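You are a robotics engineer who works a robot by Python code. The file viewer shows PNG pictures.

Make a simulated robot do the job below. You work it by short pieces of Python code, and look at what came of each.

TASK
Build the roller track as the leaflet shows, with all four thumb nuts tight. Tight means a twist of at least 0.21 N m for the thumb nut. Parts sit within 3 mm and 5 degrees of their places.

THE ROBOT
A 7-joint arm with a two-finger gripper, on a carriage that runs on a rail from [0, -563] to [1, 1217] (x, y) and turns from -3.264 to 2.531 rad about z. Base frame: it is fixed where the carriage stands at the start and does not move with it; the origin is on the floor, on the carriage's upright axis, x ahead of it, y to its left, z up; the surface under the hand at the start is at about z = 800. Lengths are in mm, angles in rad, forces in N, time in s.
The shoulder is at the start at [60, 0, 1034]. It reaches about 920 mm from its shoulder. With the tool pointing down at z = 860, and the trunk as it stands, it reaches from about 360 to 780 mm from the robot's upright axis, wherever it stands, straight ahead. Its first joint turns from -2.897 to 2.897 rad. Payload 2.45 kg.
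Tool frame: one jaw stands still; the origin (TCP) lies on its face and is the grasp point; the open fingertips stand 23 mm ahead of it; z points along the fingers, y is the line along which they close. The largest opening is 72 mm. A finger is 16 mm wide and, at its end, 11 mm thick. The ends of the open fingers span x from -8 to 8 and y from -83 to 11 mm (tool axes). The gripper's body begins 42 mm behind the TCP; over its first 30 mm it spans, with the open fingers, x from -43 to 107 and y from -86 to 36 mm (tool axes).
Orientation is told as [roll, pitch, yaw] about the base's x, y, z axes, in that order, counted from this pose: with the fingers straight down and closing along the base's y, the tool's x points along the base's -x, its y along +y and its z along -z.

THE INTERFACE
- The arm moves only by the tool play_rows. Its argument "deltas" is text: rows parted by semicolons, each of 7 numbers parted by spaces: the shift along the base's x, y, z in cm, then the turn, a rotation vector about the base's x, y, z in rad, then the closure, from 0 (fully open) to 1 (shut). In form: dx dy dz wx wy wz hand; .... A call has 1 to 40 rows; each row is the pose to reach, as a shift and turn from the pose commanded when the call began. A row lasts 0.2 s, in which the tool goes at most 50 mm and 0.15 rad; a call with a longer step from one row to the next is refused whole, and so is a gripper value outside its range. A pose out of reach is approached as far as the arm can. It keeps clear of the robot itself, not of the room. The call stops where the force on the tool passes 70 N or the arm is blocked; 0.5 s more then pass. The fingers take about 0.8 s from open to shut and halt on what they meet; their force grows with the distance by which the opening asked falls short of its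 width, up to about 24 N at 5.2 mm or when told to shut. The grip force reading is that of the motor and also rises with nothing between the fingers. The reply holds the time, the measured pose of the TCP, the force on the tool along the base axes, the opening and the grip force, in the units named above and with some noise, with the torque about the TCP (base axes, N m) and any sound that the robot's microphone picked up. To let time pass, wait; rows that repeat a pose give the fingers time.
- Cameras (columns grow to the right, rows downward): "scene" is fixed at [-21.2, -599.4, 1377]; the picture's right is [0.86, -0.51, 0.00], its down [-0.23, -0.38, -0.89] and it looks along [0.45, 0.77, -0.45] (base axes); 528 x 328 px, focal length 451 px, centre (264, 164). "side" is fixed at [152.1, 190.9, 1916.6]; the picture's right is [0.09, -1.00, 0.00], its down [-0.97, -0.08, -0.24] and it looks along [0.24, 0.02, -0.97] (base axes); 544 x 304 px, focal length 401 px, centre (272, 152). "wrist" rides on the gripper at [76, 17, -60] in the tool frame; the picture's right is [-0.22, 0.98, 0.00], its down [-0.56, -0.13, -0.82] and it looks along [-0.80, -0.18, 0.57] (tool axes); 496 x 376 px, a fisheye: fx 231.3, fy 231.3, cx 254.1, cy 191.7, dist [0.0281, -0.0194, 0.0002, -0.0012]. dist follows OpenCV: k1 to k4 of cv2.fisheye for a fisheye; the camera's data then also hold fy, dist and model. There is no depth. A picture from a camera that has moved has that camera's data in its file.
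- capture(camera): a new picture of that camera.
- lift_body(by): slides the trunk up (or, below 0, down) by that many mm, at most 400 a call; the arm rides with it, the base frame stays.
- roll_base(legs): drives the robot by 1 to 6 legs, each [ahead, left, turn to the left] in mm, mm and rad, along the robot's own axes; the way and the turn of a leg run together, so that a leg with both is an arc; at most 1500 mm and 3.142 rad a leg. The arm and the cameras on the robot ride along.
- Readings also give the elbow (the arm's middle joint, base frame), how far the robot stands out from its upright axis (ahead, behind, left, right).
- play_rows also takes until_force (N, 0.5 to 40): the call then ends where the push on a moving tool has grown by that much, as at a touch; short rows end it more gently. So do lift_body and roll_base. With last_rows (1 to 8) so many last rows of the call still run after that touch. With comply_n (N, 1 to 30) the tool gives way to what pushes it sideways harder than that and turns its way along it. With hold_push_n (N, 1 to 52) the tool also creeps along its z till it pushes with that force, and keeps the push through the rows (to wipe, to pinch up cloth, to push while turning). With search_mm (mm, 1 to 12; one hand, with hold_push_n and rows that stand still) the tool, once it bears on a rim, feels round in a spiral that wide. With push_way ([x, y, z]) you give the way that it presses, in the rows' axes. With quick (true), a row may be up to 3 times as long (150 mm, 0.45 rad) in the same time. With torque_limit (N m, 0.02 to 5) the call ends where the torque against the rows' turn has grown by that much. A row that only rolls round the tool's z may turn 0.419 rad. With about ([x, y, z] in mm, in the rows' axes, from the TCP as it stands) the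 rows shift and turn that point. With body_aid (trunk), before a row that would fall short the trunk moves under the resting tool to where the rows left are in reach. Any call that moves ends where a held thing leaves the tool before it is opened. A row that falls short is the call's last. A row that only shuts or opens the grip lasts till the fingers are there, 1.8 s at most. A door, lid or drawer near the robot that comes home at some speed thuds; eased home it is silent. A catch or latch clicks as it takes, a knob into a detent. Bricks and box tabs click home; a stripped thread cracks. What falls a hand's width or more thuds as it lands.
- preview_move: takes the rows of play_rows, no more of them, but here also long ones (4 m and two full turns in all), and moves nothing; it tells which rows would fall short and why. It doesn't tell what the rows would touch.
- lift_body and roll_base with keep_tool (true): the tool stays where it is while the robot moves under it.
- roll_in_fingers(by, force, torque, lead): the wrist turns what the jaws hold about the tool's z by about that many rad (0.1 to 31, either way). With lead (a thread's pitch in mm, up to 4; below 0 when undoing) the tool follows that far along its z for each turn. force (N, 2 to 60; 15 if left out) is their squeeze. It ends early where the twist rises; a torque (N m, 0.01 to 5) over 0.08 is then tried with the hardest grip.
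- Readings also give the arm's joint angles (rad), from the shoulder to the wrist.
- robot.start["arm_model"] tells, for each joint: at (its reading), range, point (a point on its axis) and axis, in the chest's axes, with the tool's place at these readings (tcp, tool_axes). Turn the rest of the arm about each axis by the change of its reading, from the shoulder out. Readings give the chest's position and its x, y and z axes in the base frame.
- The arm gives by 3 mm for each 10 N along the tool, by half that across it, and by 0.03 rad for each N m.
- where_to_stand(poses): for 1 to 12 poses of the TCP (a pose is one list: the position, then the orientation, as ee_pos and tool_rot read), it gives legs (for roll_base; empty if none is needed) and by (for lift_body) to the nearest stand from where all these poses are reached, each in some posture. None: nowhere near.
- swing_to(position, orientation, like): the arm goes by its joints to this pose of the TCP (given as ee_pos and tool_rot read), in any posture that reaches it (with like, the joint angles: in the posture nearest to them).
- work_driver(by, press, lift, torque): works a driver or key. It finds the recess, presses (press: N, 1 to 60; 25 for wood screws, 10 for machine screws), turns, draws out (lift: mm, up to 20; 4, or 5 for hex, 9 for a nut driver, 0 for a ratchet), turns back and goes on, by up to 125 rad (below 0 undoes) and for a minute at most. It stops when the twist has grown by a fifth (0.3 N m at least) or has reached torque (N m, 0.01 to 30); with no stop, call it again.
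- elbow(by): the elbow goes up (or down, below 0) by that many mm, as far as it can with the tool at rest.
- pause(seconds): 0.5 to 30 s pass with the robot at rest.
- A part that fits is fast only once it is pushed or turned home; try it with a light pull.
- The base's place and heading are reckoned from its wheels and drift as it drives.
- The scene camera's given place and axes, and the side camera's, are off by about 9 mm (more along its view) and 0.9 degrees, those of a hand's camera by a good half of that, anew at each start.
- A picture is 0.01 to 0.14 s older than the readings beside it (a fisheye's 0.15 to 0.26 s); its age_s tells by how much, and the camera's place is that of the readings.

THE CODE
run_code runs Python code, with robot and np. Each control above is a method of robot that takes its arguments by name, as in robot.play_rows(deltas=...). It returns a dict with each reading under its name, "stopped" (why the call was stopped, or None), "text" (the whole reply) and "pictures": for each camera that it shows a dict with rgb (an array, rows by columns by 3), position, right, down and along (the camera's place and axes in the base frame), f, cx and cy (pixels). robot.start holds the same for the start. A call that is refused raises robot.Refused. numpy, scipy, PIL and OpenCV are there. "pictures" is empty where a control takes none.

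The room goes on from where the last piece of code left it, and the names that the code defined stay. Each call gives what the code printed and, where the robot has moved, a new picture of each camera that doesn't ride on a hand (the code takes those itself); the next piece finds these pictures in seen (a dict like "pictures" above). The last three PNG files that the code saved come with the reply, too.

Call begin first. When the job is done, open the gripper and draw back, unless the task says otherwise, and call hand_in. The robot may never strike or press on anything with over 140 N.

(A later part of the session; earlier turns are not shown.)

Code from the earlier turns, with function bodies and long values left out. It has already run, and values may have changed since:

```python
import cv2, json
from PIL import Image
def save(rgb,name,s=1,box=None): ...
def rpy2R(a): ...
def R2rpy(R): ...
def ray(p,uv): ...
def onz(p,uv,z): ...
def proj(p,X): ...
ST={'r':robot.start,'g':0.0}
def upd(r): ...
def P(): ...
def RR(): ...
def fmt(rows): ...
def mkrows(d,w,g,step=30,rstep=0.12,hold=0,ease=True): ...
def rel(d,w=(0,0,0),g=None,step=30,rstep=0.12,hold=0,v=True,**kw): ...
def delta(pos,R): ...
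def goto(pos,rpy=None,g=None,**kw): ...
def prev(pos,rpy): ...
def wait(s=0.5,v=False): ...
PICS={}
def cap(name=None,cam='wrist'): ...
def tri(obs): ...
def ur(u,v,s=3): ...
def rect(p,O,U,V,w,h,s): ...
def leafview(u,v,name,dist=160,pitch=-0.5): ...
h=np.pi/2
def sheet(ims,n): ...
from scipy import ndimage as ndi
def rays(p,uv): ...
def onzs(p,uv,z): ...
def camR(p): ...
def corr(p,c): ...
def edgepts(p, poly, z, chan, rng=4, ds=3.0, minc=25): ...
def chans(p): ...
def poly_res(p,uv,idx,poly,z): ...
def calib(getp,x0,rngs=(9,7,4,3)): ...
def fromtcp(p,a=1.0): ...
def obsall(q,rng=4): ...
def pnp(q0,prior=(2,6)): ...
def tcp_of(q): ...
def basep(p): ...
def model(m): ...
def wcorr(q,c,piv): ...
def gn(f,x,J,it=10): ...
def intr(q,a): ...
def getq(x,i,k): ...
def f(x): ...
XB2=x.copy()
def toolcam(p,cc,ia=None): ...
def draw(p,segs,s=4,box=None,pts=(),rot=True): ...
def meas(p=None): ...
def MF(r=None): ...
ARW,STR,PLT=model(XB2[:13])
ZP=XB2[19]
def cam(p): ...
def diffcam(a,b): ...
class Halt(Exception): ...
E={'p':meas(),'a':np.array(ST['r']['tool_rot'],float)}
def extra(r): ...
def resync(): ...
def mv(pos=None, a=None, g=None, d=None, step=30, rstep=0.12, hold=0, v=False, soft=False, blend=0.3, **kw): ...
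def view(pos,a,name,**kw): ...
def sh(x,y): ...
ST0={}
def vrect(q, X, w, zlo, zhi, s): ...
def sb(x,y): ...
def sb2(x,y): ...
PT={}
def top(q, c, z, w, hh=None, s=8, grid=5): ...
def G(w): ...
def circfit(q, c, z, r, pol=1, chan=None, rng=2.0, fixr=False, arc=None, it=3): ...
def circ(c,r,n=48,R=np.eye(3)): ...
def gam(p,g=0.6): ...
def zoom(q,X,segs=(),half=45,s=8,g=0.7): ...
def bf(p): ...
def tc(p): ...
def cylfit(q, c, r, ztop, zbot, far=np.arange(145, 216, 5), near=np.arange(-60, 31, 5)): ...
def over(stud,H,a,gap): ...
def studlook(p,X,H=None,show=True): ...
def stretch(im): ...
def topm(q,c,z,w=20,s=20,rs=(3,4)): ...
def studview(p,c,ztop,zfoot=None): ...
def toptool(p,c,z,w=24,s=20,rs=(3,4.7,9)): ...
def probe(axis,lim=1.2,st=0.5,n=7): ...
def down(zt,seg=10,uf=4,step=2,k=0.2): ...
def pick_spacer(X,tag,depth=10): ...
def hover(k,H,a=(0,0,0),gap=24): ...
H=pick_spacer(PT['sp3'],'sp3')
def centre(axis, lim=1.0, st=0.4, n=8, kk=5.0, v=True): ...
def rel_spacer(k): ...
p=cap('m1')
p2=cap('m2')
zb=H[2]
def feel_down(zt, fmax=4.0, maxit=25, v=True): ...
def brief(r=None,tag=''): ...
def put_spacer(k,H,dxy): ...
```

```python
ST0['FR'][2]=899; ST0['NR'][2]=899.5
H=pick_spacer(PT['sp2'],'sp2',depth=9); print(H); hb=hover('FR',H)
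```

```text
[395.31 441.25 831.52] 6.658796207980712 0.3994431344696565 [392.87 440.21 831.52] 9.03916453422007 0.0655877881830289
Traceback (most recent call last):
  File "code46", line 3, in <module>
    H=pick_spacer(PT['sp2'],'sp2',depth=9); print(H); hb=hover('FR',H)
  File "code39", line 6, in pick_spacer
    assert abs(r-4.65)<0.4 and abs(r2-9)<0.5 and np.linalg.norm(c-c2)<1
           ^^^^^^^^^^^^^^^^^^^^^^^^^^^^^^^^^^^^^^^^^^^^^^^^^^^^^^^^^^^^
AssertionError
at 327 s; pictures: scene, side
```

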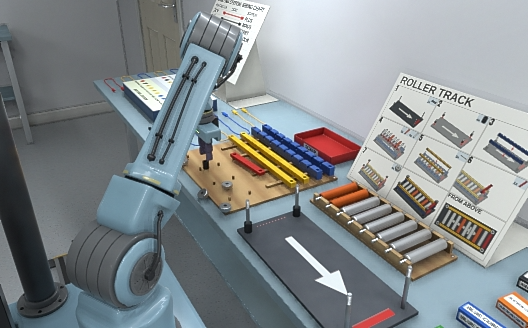

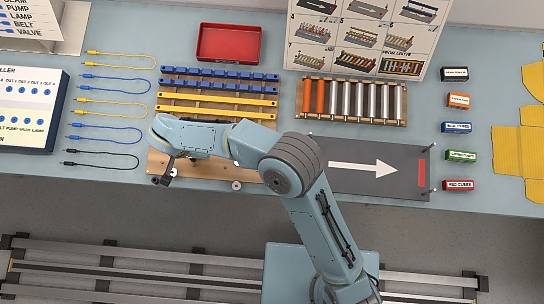

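```python
def pick_spacer(X,tag,depth=10,go=True):
    if go:
        mv(pos=[None,None,max(E['p'][2],945)]); mv([X[0],X[1]+11,945],[0,0,0],g=G(32))
    p=view([X[0],X[1]+11,X[2]+23+12],[0,0,0],tag+'a'); q=cam(p)
    # start from the darkest blob near X
    im=rect(q,[X[0]+10,X[1]+10,X[2]],[0,-1,0],[-1,0,0],20,20,4).astype(float).mean(2)
    k=np.hypot(*np.mgrid[-18:19,-18:19])<=17; sm=ndi.convolve(im,k/k.sum(),mode='nearest'); i,j=np.unravel_index(np.argmin(sm),sm.shape)
    X1=np.array([X[0]+10-i/4,X[1]+10-j/4,X[2]])
    c,r,e=circfit(q,X1,X[2],4.6,rng=1.2); c2,r2,e2=circfit(q,c,X[2],9,arc=np.arange(-80,81,6),rng=1.2); print(c,r,e,c2,r2,e2)
    im1=zoom(q,X,[(circ(c,r),(0,255,0)),(circ(c2,9),(255,0,0)),(circ(c2-[0,0,22],9),(255,255,0))],50,6)
    save(im1,'pk.png')
    assert abs(r-4.65)<0.4 and abs(r2-9)<0.5 and np.linalg.norm(c-c2)<1
    c=(c+c2)/2
    t=np.array([c[0],c[1]+9+0.8,c[2]-depth+23]); d=t-bf(p)[0]
    mv(d=[d[0],d[1],0],hold=1); r=mv(d=[0,0,d[2]],step=5,until_force=4)
    assert not r['stopped']
    mv(g=G(10),hold=5,v=True)
    p=cap(tag+'b'); zt=bf(p)[0][2]-c[2]; zt=0.5*(zt+23-depth)
    mv(d=[0,0,10],step=5); mv(pos=[None,None,970]); wait(0.5)
    p=cap(tag+'c'); a,b,e1,e2=cylfit(tc(p),[0,-7.8],9,zt,zt+22); ci,r,e=circfit(tc(p),a,zt,4.6); print(a,b,e1,e2,ci,r)
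    H=np.array([(a[0]+b[0])/2,(b[1]+ci[1])/2,zt+22])
    im2=zoom(tc(p),ci,[(circ(ci,r),(0,255,0)),(circ(H-[0,0,22],9),(255,0,0)),(circ(H,9),(255,255,0))],50,6)
    save(np.hstack([im1,im2]),'pk.png'); return H
H=pick_spacer(np.array([392.9,440.2,831.5]),'sp2',depth=9,go=False); print(H); hb=hover('FR',H)
```

```text
[393.04 440.85 831.5 ] 4.626156303377393 0.10400602962158434 [392.9  440.87 831.5 ] 8.902972282452831 0.051739079318769754
 t 332.3 pos [392.6, 450.3, 846.2] est [392.  450.8 845.1] rot [-0.004, -0.003, -0.001] F [-0.4, 0.01, 1.26] T [-0.01, -0.02, -0.04] w 16.9 gf 16.7 
[-0.93 -8.11 14.39] [-0.93 -7.72 36.39] 0.12114768654376462 0.05070154822330508 [-1.32 -8.1  14.39] 4.539488450944692
[-0.93 -7.91 36.39]
held [ 469.48 -210.69  922.23]
at 341 s; pictures: scene, side, pk.png, hv.png
```

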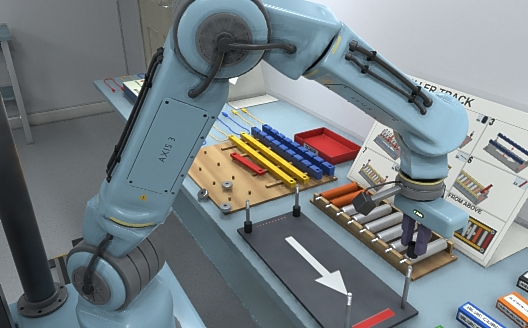

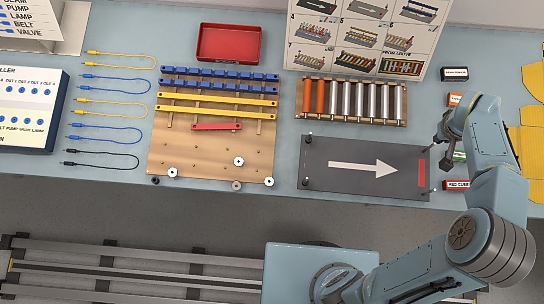

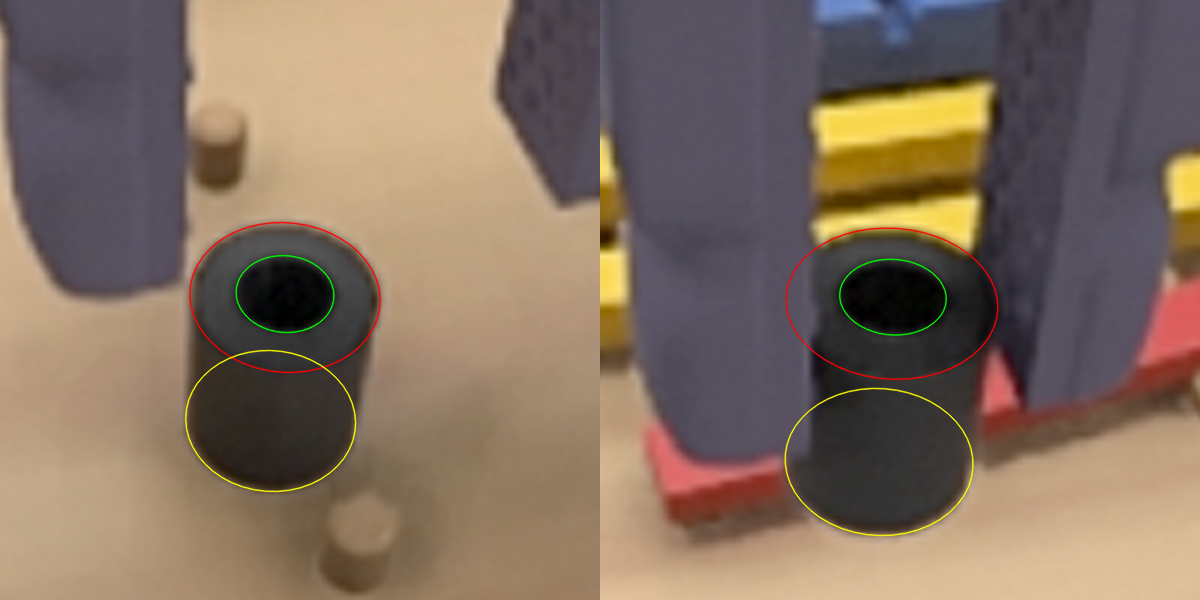

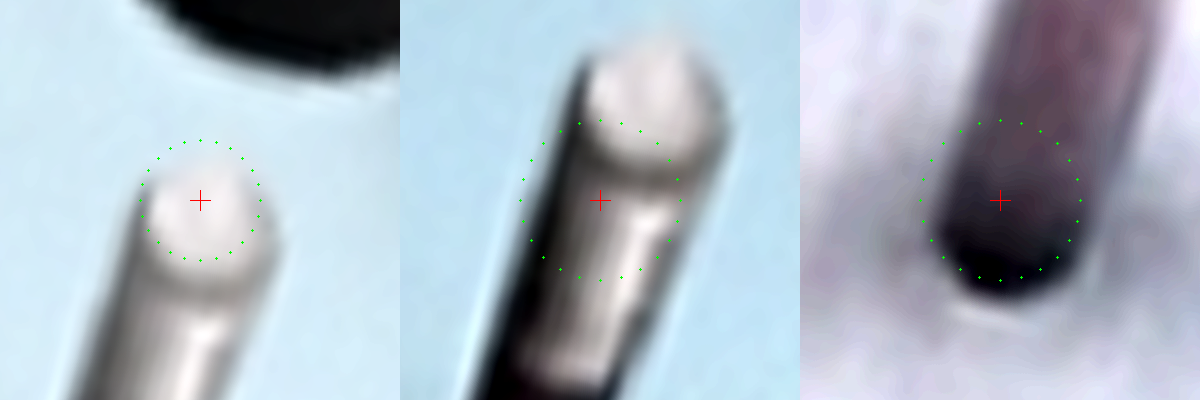

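```python
ok=put_spacer('FR',H,[-1.2,-0.45]); print(ok)
if ok:
    Image.open('z.png').save('z1.png')
    mv(pos=[None,None,970]); mv([430,200,970])
    H=pick_spacer(np.array([322,539,825.]),'sp1',depth=9); print(H); 
    mv([400,300,975]); mv([400,-100,975]); hb=hover('NR',H)
```

```text
t 344.9 pos [468.6, -204.8, 931.1] est [ 467.6 -205.4  930.9] rot [0.003, -0.003, 0.001] F [1.2, 2.1, -1.5] T [0.07, -0.02, 0.02] w 16.9 gf 17.2 TOUCH
  touch z 931.1 [1.6  2.38 0.12] [0.1, -0.01, 0.01]
axis 0 walls [ 1.14 -1.4 ] centre -0.13
axis 1 walls [ 2.01 -0.52] centre 0.74
z 901.4 [ 468.9 -203.4  902.2] [-0.09  0.14  0.14] [0.01, 0.01, 0.02] 
z 891.4 [ 467.4 -205.   891.2] [ 0.2   0.27 -0.27] [0.01, 0.0, -0.01] 
z 881.4 [ 468.5 -203.9  880.5] [ 0.21 -0.19  0.18] [0.03, 0.04, -0.03] 
z 871.4 [ 468.8 -202.7  870.7] [-0.15  0.42 -0.41] [0.01, 0.02, 0.02] 
z 861.4 [ 469.  -204.3  862. ] [-0.07 -0.09 -0.21] [0.0, 0.01, -0.01] 
z 859.5 [ 468.2 -204.7  859.4] [-0.17  0.12  0.  ] [-0.04, 0.03, 0.03] 
 t 391.5 pos [468.2, -204.6, 859.4] est [ 468.  -202.9  859.5] rot [0.001, -0.002, -0.002] F [0.07, 0.45, 0.14] T [0.03, 0.0, -0.01] w 30.0 gf 0.0 
True
[321.32 538.07 825.  ] 4.583444168065521 0.08869961954302186 [320.24 538.24 825.  ] 9.70743605471748 0.13811257631976126
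Traceback (most recent call last):
  File "code48", line 6, in <module>
    H=pick_spacer(np.array([322,539,825.]),'sp1',depth=9); print(H);
  File "code47", line 13, in pick_spacer
    assert abs(r-4.65)<0.4 and abs(r2-9)<0.5 and np.linalg.norm(c-c2)<1
           ^^^^^^^^^^^^^^^^^^^^^^^^^^^^^^^^^^^^^^^^^^^^^^^^^^^^^^^^^^^^
AssertionError
at 404 s; pictures: scene, side, z.png, z1.png, pk.png
```

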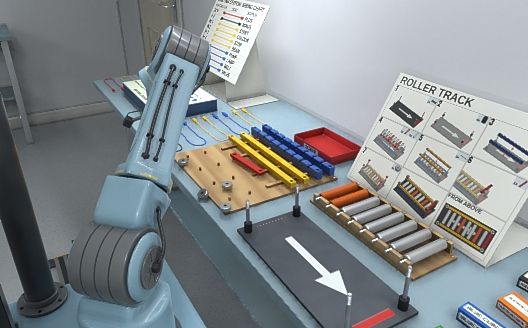

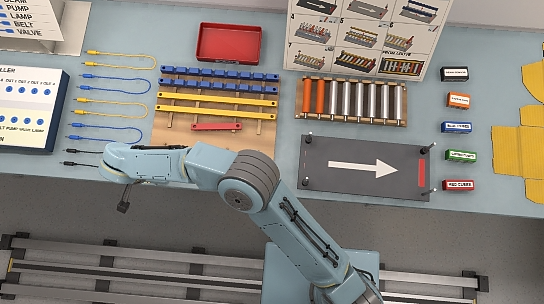

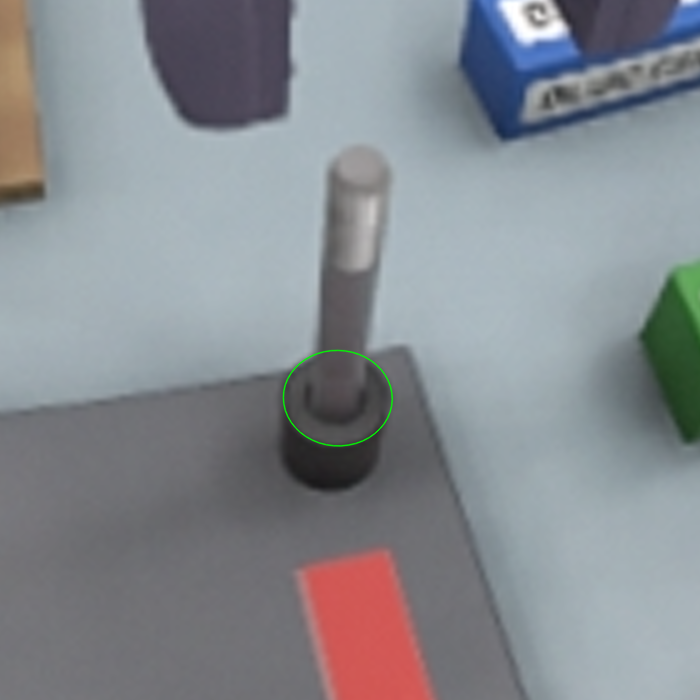

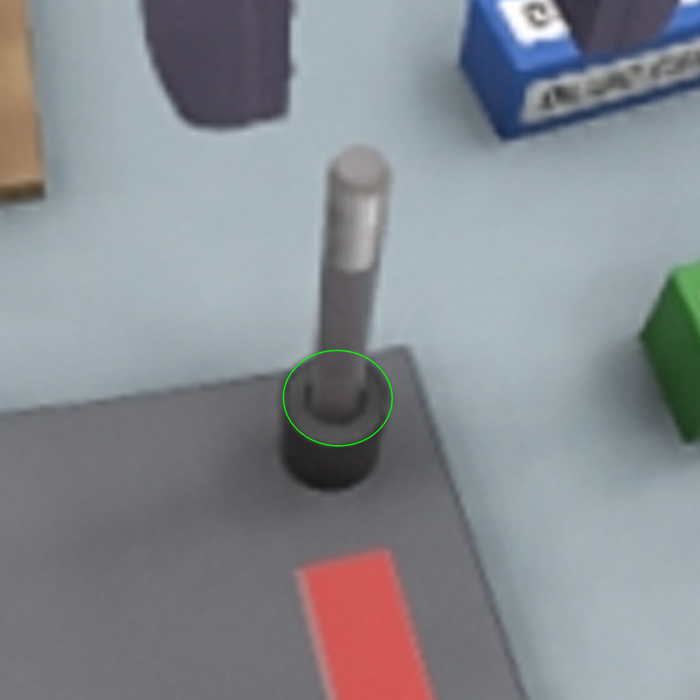

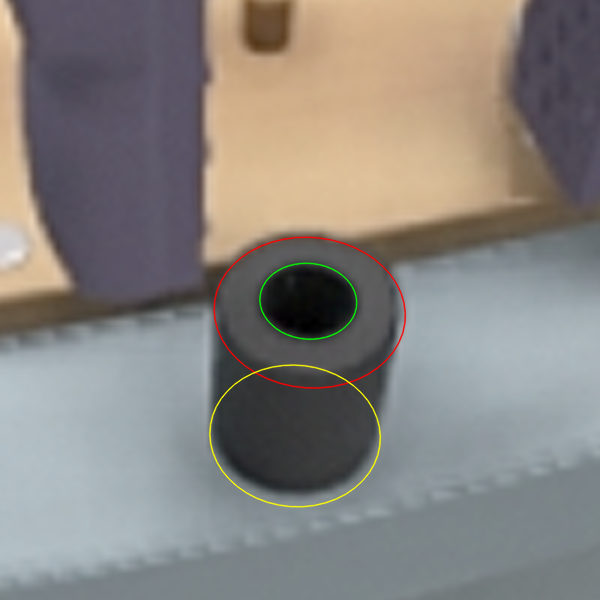

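```python
def grip_spacer(p,c,tag,depth):
    t=np.array([c[0],c[1]+9+0.8,c[2]-depth+23]); d=t-bf(p)[0]
    mv(d=[d[0],d[1],0],hold=1); r=mv(d=[0,0,d[2]],step=5,until_force=4)
    assert not r['stopped']
    mv(g=G(10),hold=5,v=True)
    p=cap(tag+'b'); zt=bf(p)[0][2]-c[2]; zt=0.5*(zt+23-depth)
    mv(d=[0,0,10],step=5); mv(pos=[None,None,970]); mv([400,330,975]); wait(0.5)
    p=cap(tag+'c'); a,b,e1,e2=cylfit(tc(p),[0,-7.8],9,zt,zt+22); ci,r,e=circfit(tc(p),a,zt,4.6); print(a,b,e1,e2,ci,r)
    H=np.array([(ci[0]+0.3+b[0])/2,(b[1]+ci[1])/2,zt+22])
    im2=zoom(tc(p),ci,[(circ(ci,r),(0,255,0)),(circ(H-[0,0,22],9),(255,0,0)),(circ(H,9),(255,255,0))],50,6)
    save(im2,'pk.png'); return H
H=grip_spacer(PICS['sp1a'],np.array([321.2,538.1,825]),'sp1',9); print(H)
mv([400,-100,975]); hb=hover('NR',H)
```

```text
t 407.5 pos [319.5, 548.2, 839.7] est [320.3 548.7 838.9] rot [0.001, -0.004, -0.002] F [0.07, -0.24, 0.0] T [0.01, 0.04, -0.03] w 16.4 gf 17.2 
[ 0.51 -7.24 14.3 ] [-0.09 -7.25 36.3 ] 0.2833285135121688 0.04519157995393641 [ 0.01 -7.45 14.3 ] 4.493591017469326
[ 0.11 -7.35 36.3 ]
held [ 345.25 -210.62  924.44]
at 419 s; pictures: scene, side, pk.png, hv.png
```

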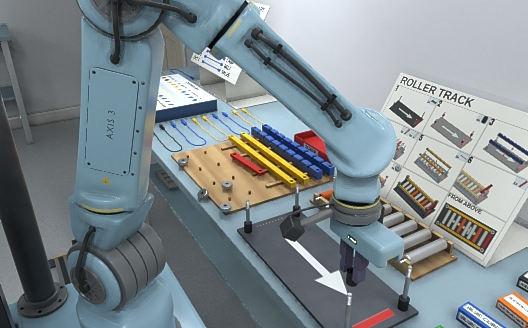

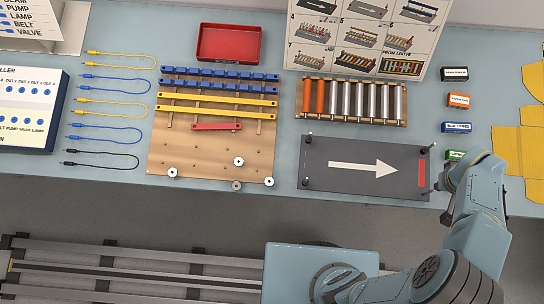

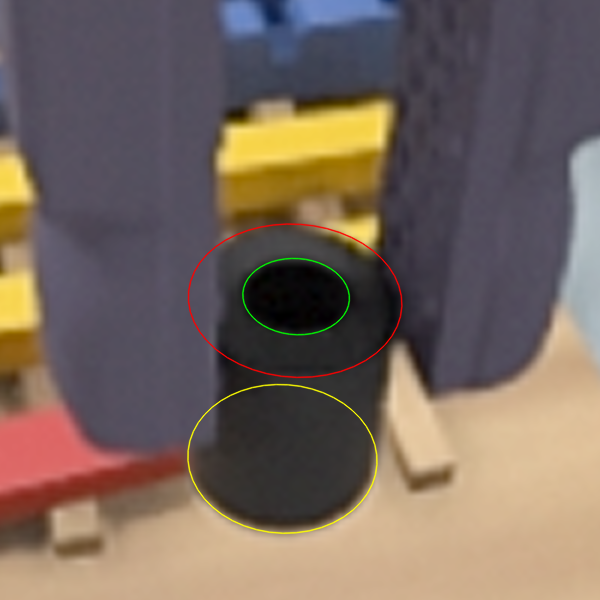

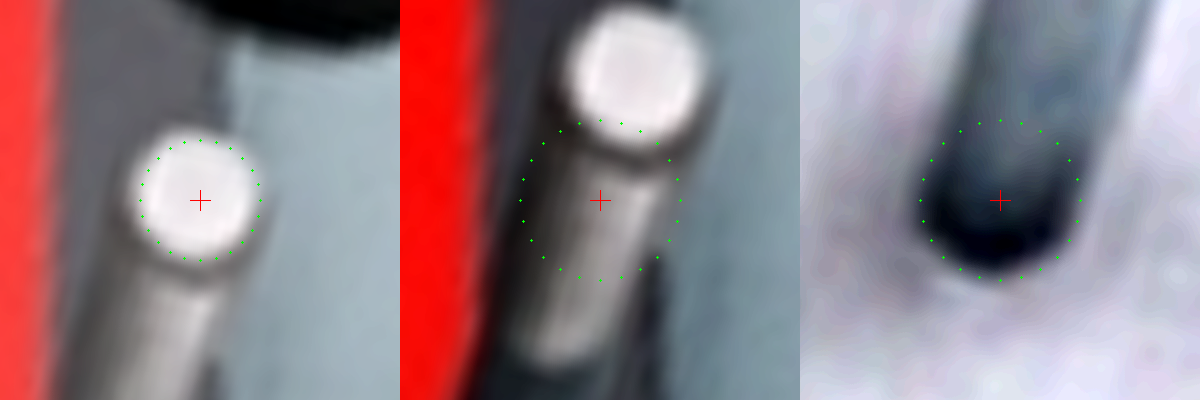

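```python
ok=put_spacer('NR',H,[0.0,0.35]); print(ok); print(ST['r']['joint angles'])
```

```text
axis 0 walls [-0.09 -2.19] centre -1.14
axis 1 walls [ 0.78 -1.58] centre -0.40
 t 445.0 pos [343.4, -203.0, 918.8] est [ 343.4 -203.   919.7] rot [0.004, 0.003, -0.001] F [0.5, -1.0, 0.5] T [0.0, -0.01, -0.02] w 16.4 gf 16.9 TOUCH
  touch z 916.8 [ 0.16 -0.1  -0.21] [0.0, 0.0, -0.01]
z 901.8 [ 346.4 -202.5  902. ] [-2.11  0.89  0.53] [0.03, 0.0, -0.01] 
z 891.8 [ 345.  -202.7  891.6] [ 0.01 -0.23  0.04] [-0.02, 0.0, -0.03] 
z 881.8 [ 345.4 -201.7  881.8] [ 0.54 -0.05  0.14] [0.0, 0.0, 0.01] 
z 871.8 [ 344.2 -202.6  871.9] [ 0.5  -0.44 -0.2 ] [0.01, 0.01, -0.02] 
z 861.8 [ 345.3 -203.1  862.7] [ 0.05 -0.4   0.25] [0.0, 0.07, 0.0] 
z 860.0 [ 344.  -203.4  860.5] [-0.33  0.43 -0.21] [-0.03, 0.0, -0.03] 
 t 464.3 pos [344.0, -203.5, 860.6] est [ 343.7 -202.5  860. ] rot [0.004, 0.003, -0.003] F [0.19, 0.07, -0.18] T [0.0, 0.0, -0.02] w 29.6 gf 0.1 
True
[0.97, 0.143, 0.389, 2.225, -0.319, 0.922, -0.773]
at 467 s; pictures: scene, side, z.png
```

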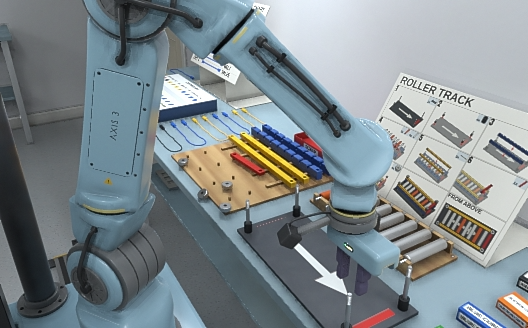

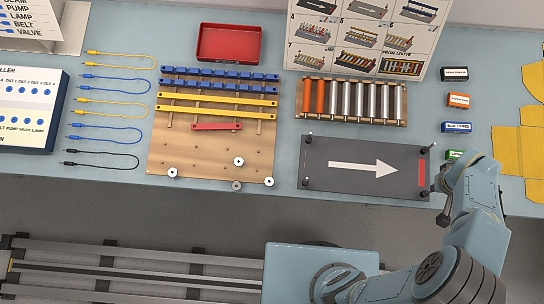

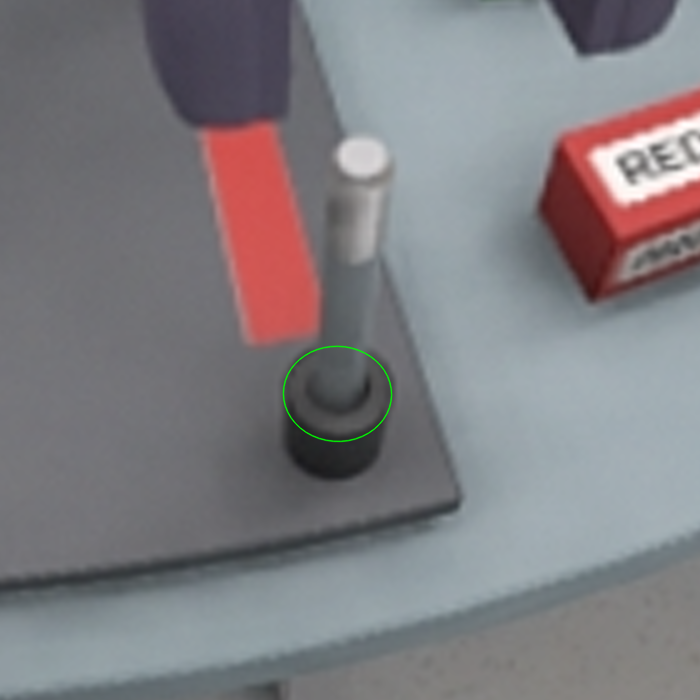

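```python
mv(pos=[None,None,980]); mv([430,100,980],g=0); 
p=view([590,405,900],[0,0.15,0],'rl0',v=True); print(ST['r']['joint angles'])
p=view([600,270,900],[0,0.15,0],'rl1',v=True)
def strip(q,c,z,L,Wd,s,grid=10):
    im=rect(q,[c[0]+Wd/2,c[1]+L/2,z],[0,-1,0],[-1,0,0],L,Wd,s).copy()
    for y in np.arange(np.ceil((c[1]-L/2)/grid)*grid,c[1]+L/2,grid):
        u=int(round((c[1]+L/2-y)*s)); cv2.line(im,(u,0),(u,12 if y%50 else 24),(255,0,0),1)
        if y%50==0: cv2.putText(im,'%d'%y,(u+2,34),0,0.45,(255,0,0),1)
    for x in np.arange(np.ceil((c[0]-Wd/2)/grid)*grid,c[0]+Wd/2,grid):
        v=int(round((c[0]+Wd/2-x)*s)); cv2.line(im,(0,v),(12,v),(255,0,0),1); cv2.putText(im,'%d'%x,(14,v+4),0,0.45,(255,0,0),1)
    return im
save(np.vstack([strip(gam(cam(PICS[k]),0.8),[630,390],844,380,80,5) for k in ['rl0','rl1','pb5']]),'z.png')
```

```text
t 474.0 pos [589.1, 404.4, 901.6] est [589.7 404.8 900.5] rot [0.001, 0.151, -0.001] F [0.6, 0.2, -0.1] T [0.02, 0.03, 0.04] w 71.8 gf 0.0 
[-0.45, 1.052, 0.529, 0.785, -0.915, 1.805, 0.244]
 t 476.1 pos [599.0, 270.2, 900.0] est [599.7 270.1 900. ] rot [0.001, 0.151, -0.001] F [0.3, -0.2, 0.6] T [0.01, -0.03, -0.03] w 71.8 gf 0.1
at 477 s; pictures: scene, side, z.png
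```

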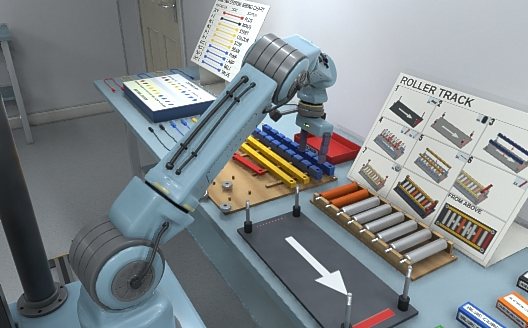

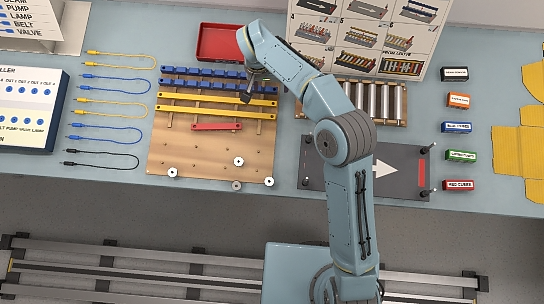

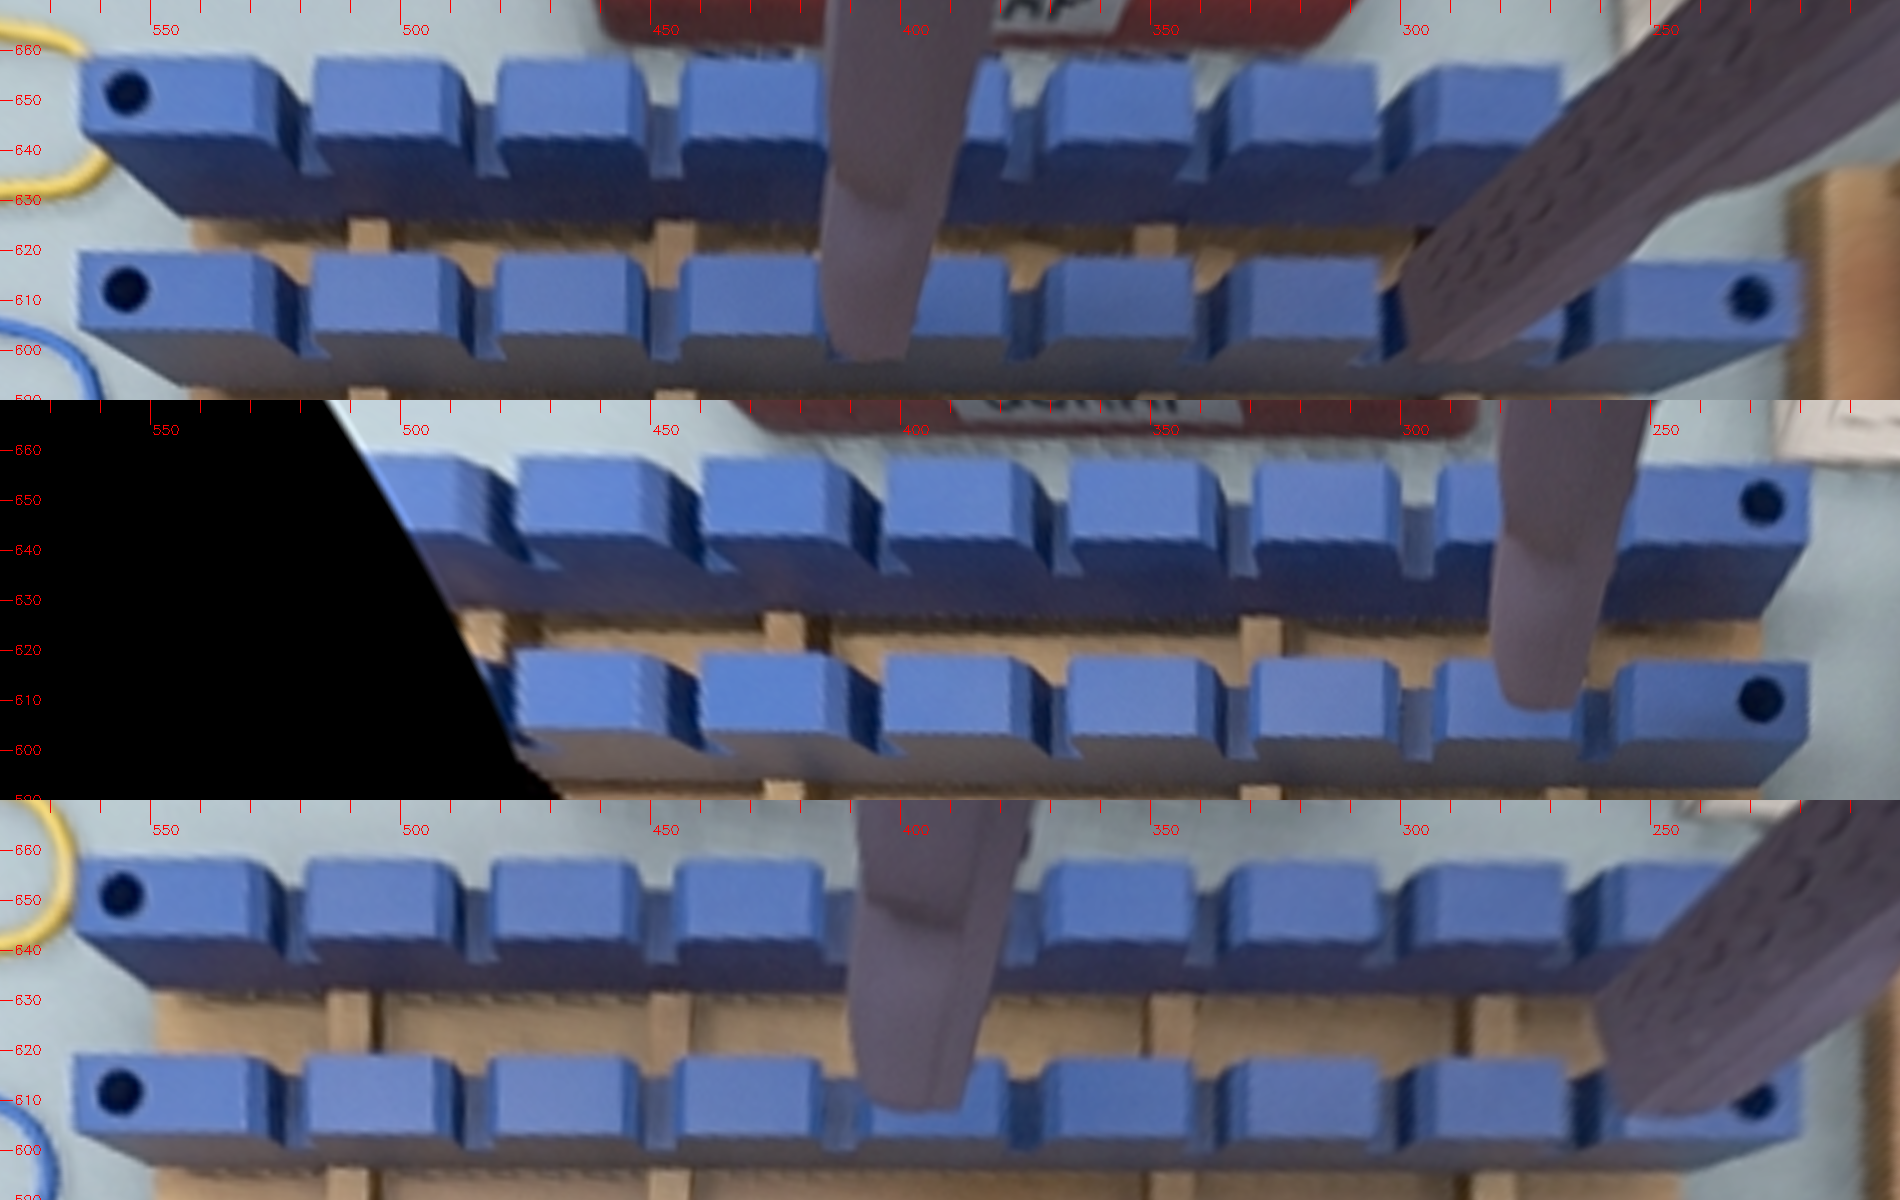

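```python
mv([600,392,930],[0,0,-h-0.006],g=G(23)); print(ST['r']['joint angles'])
p=view([611.2+8+2.5,392.3,843+23+8],[0,0,-h-0.006],'b2a',v=True); print(ST['r']['joint angles'])
save(np.rot90(gam(p,0.8)['rgb'],2),'y.png',2.5)
save(np.vstack([strip(gam(cam(p),0.8),[630,400],z,220,80,8,5) for z in (842.5,)]),'z.png'); print(bf(p)[0])
```

```text
[-0.525, 0.918, 0.257, 0.908, -0.682, 1.59, 1.834]
 t 481.1 pos [624.4, 391.6, 873.6] est [622.5 392.1 873.9] rot [0.005, 0.003, -1.572] F [-1.2, 0.4, -0.5] T [0.01, 0.02, 0.03] w 22.6 gf 0.1 
[-0.517, 1.026, 0.244, 0.857, -0.661, 1.517, 1.84]
[622.64 391.97 873.26]
at 482 s; pictures: scene, side, y.png, z.png
```

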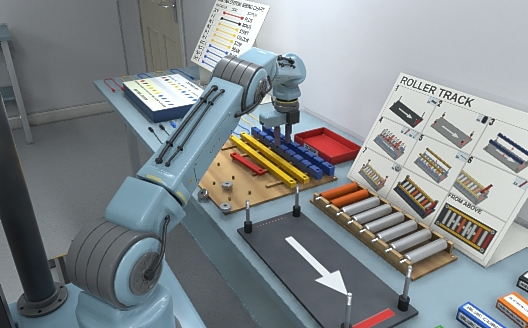

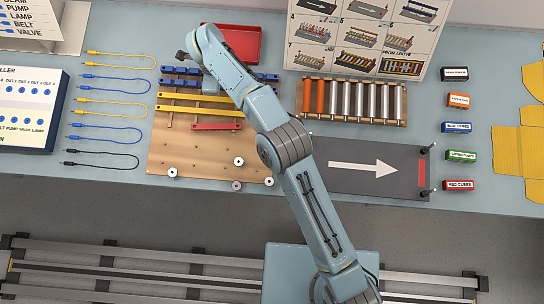

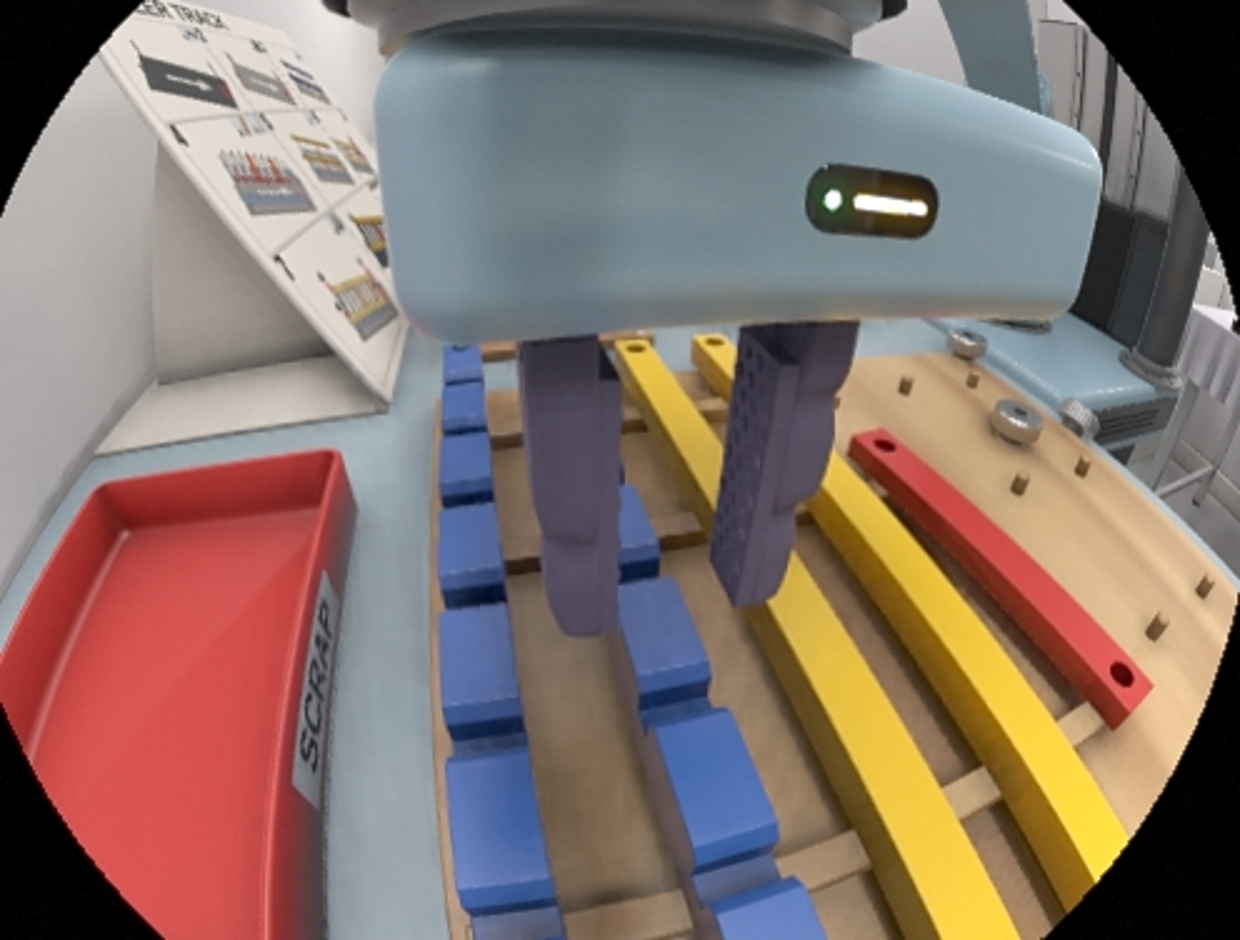

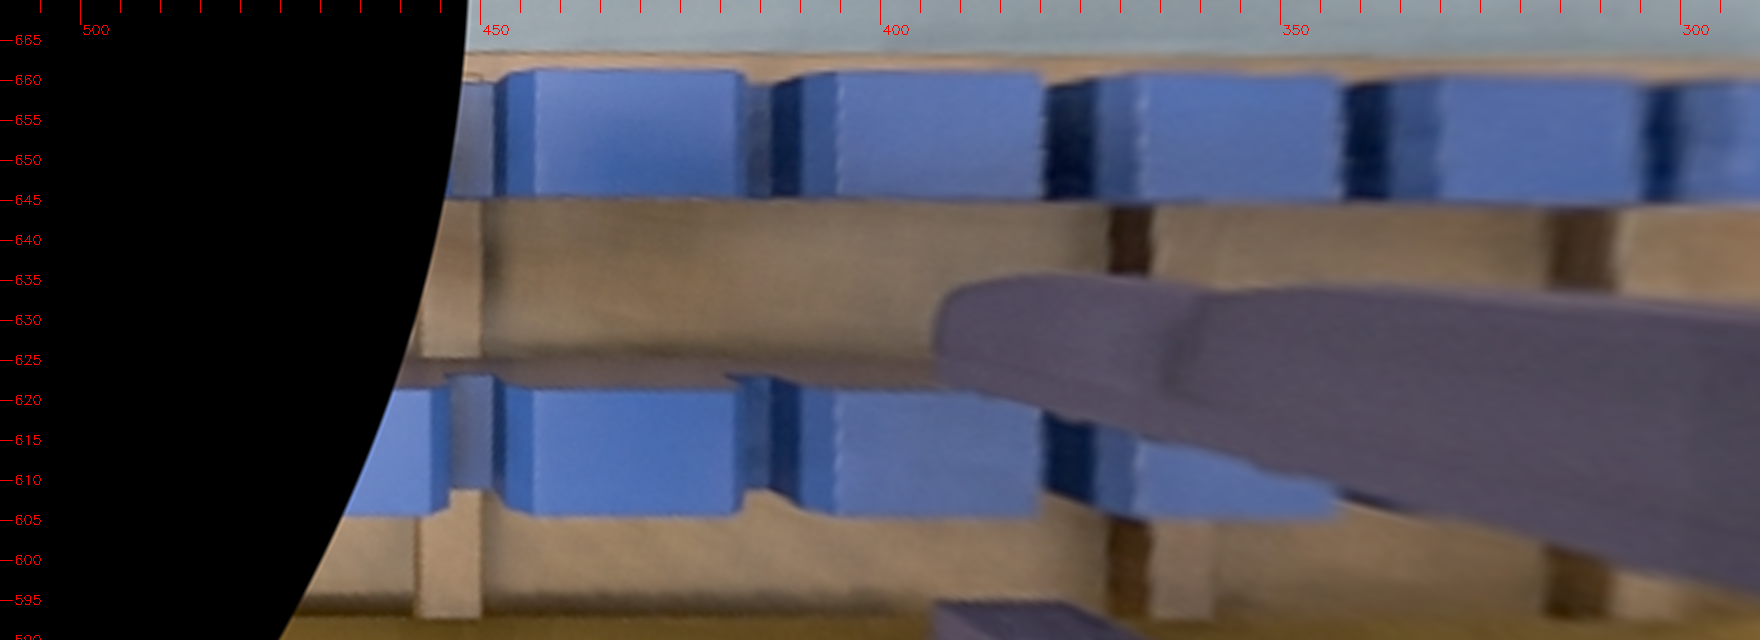

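```python
t=bf(PICS['b2a'])[0]
mv(d=[0,392.5-t[1],0],hold=1,blend=0)
r=mv(d=[0,0,842-19+23-t[2]],step=4,until_force=4,blend=0,v=True); assert not r['stopped']
wait(0.5); p=cap('b2b')
def striptool(p,z,x0=-70,x1=75,y0=-30,y1=14,s=12,g=0.8):
    q=gam(tc(p),g)
    im=rect(q,[x1,y1,z],[-1,0,0],[0,-1,0],x1-x0,y1-y0,s).copy()
    for x in np.arange(np.ceil(x0/5)*5,x1,5):
        u=int(round((x1-x)*s)); cv2.line(im,(u,0),(u,10 if x%10 else 20),(255,0,0),1)
        if x%10==0: cv2.putText(im,'%d'%x,(u+2,30),0,0.45,(255,0,0),1)
    for y in np.arange(np.ceil(y0/4)*4,y1,4):
        v=int(round((y1-y)*s)); cv2.line(im,(0,v),(12,v),(255,0,0),1); cv2.putText(im,'%d'%y,(14,v+4),0,0.45,(255,0,0),1)
    return im
mv(g=1,hold=5,blend=0,v=True); wait(0.5,True); p1=cap('b2c')
mv(d=[0,0,6],step=2,blend=0,hold=3,v=True); 
mv(d=[0,0,30],step=6,blend=0,hold=3,v=True); p2=cap('b2d')
save(np.vstack([striptool(x,4) for x in (p,p1,p2)]),'z.png')
```

```text
t 483.9 pos [622.5, 392.5, 845.9] est [622.5 392.6 846.6] rot [0.005, 0.003, -1.572] F [0.3, -0.4, 0.3] T [0.0, -0.02, -0.01] w 22.6 gf 0.0 
 t 486.2 pos [622.3, 392.7, 846.1] est [622.5 392.6 846.6] rot [0.005, 0.003, -1.572] F [-0.31, -0.23, 0.09] T [-0.06, 0.0, 0.0] w 15.4 gf 24.5 
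 t 486.7 pos [622.3, 392.7, 846.1] est [622.5 392.6 846.6] rot [0.005, 0.003, -1.572] F [-0.39, 0.58, 0.39] T [0.03, 0.02, 0.01] w 15.4 gf 23.4 
 t 488.0 pos [623.6, 393.1, 852.2] est [622.5 392.6 852.6] rot [0.005, 0.003, -1.572] F [0.04, -0.24, -3.46] T [0.01, -0.01, -0.02] w 15.4 gf 24.6 
 t 489.9 pos [623.2, 394.3, 881.9] est [622.5 392.6 882.6] rot [0.005, 0.003, -1.572] F [-0.02, 0.23, -3.38] T [0.01, -0.01, -0.01] w 15.4 gf 23.5
at 490 s; pictures: scene, side, z.png
```

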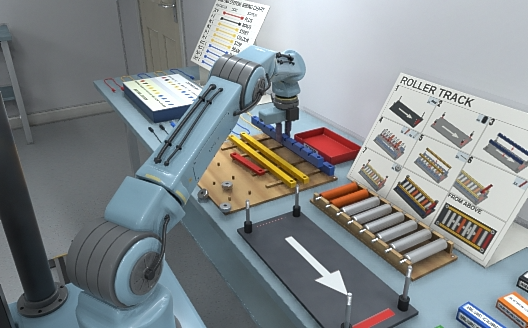

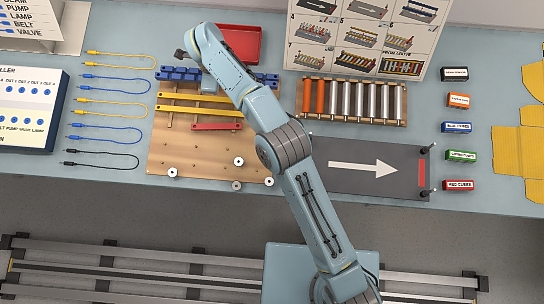

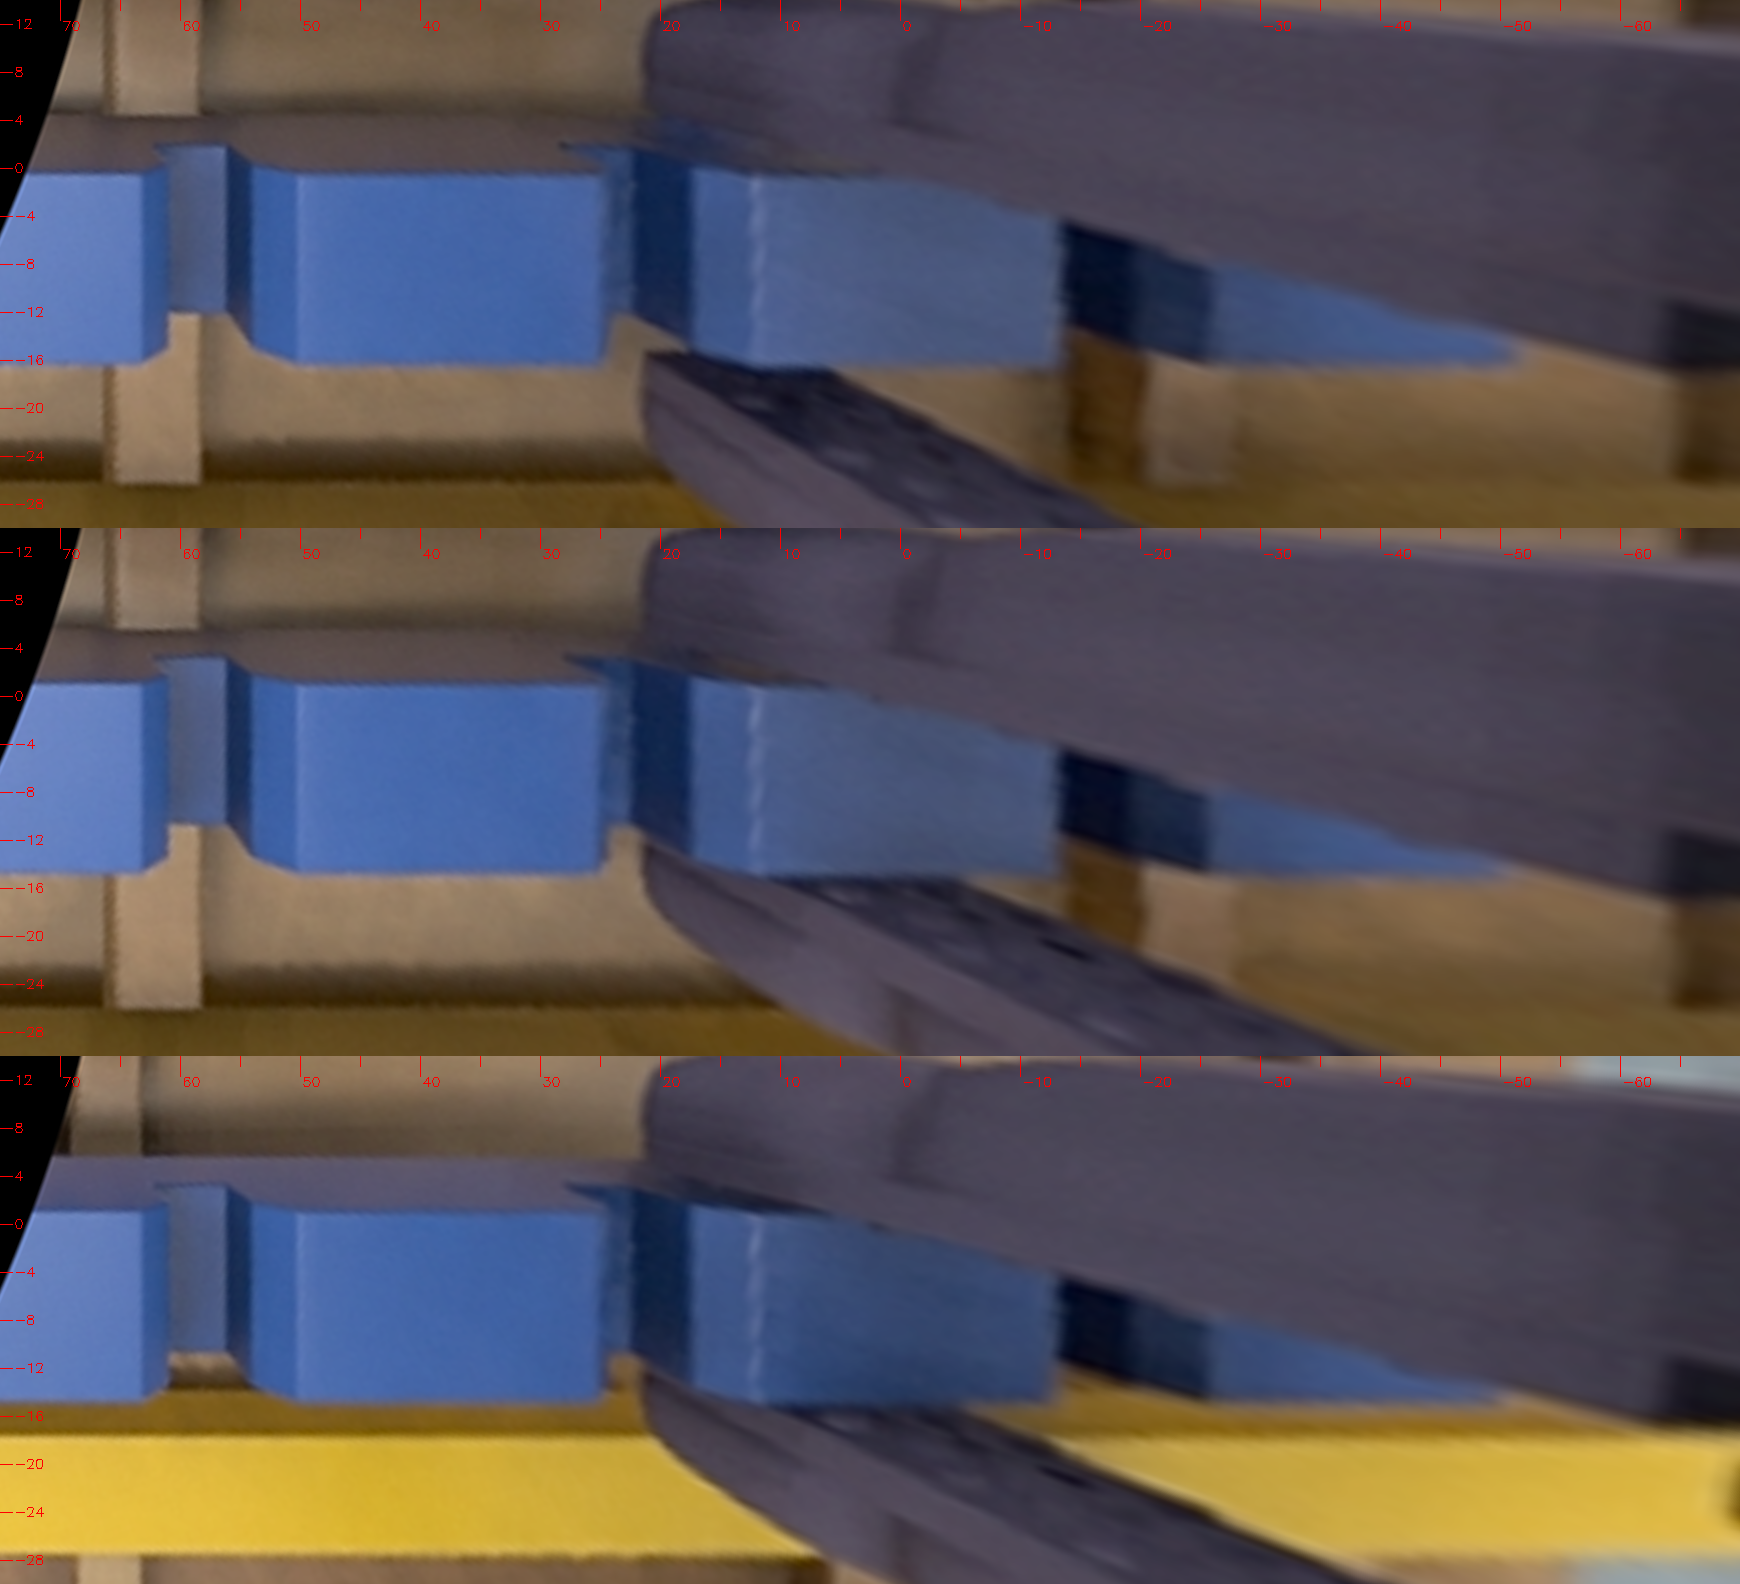

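```python
TH=XB2[2]; PC=XB2[:2].copy(); print(TH,PC)
def platept(u,v): return PC+np.array([np.cos(TH)*u-np.sin(TH)*v,np.sin(TH)*u+np.cos(TH)*v])
for k,(u,v) in {'NL':(-62,165),'FL':(62,165),'NR':(-62,-165),'FR':(62,-165)}.items(): print(k,platept(u,v),ST0[k])
mv(pos=[None,None,965],step=20); mv([479,200,965],step=25); 
p=view([478.8,-46.8,945],[0.003,0,-h-0.014],'r1h',step=25,v=True); print(ST['r']['joint angles'])
def overlay_plate(q):
    segs=[(q,np.c_[np.vstack([g,g[:1]]),np.full(len(g)+1,ZP)],(0,255,0)) for g in (ARW,STR,PLT)]
    for k,X in ST0.items(): segs+=[(q,circ([X[0],X[1],ZP],9),(255,0,0)),(q,circ(X,3),(255,0,0))]
    return draw(gam(q,0.8),segs,3)
save(overlay_plate(cam(p)),'z.png')
```

```text
-0.0186567326103478 [410.27 -46.12]
NL [351.36 120.01] [350.19 119.78 888.87]
FL [475.34 117.7 ] [473.76 117.77 888.88]
NR [ 345.2  -209.93] [ 345.28 -209.93  899.5 ]
FR [ 469.18 -212.24] [ 469.8  -212.25  899.  ]
 t 496.5 pos [479.7, -46.1, 944.6] est [478.8 -46.8 945. ] rot [0.0, -0.001, -1.586] F [-0.1, 0.4, -3.8] T [0.06, -0.04, -0.02] w 15.4 gf 23.8 
[0.288, 0.293, 0.216, 2.004, -0.353, 0.995, 1.3]
at 497 s; pictures: scene, side, z.png
```

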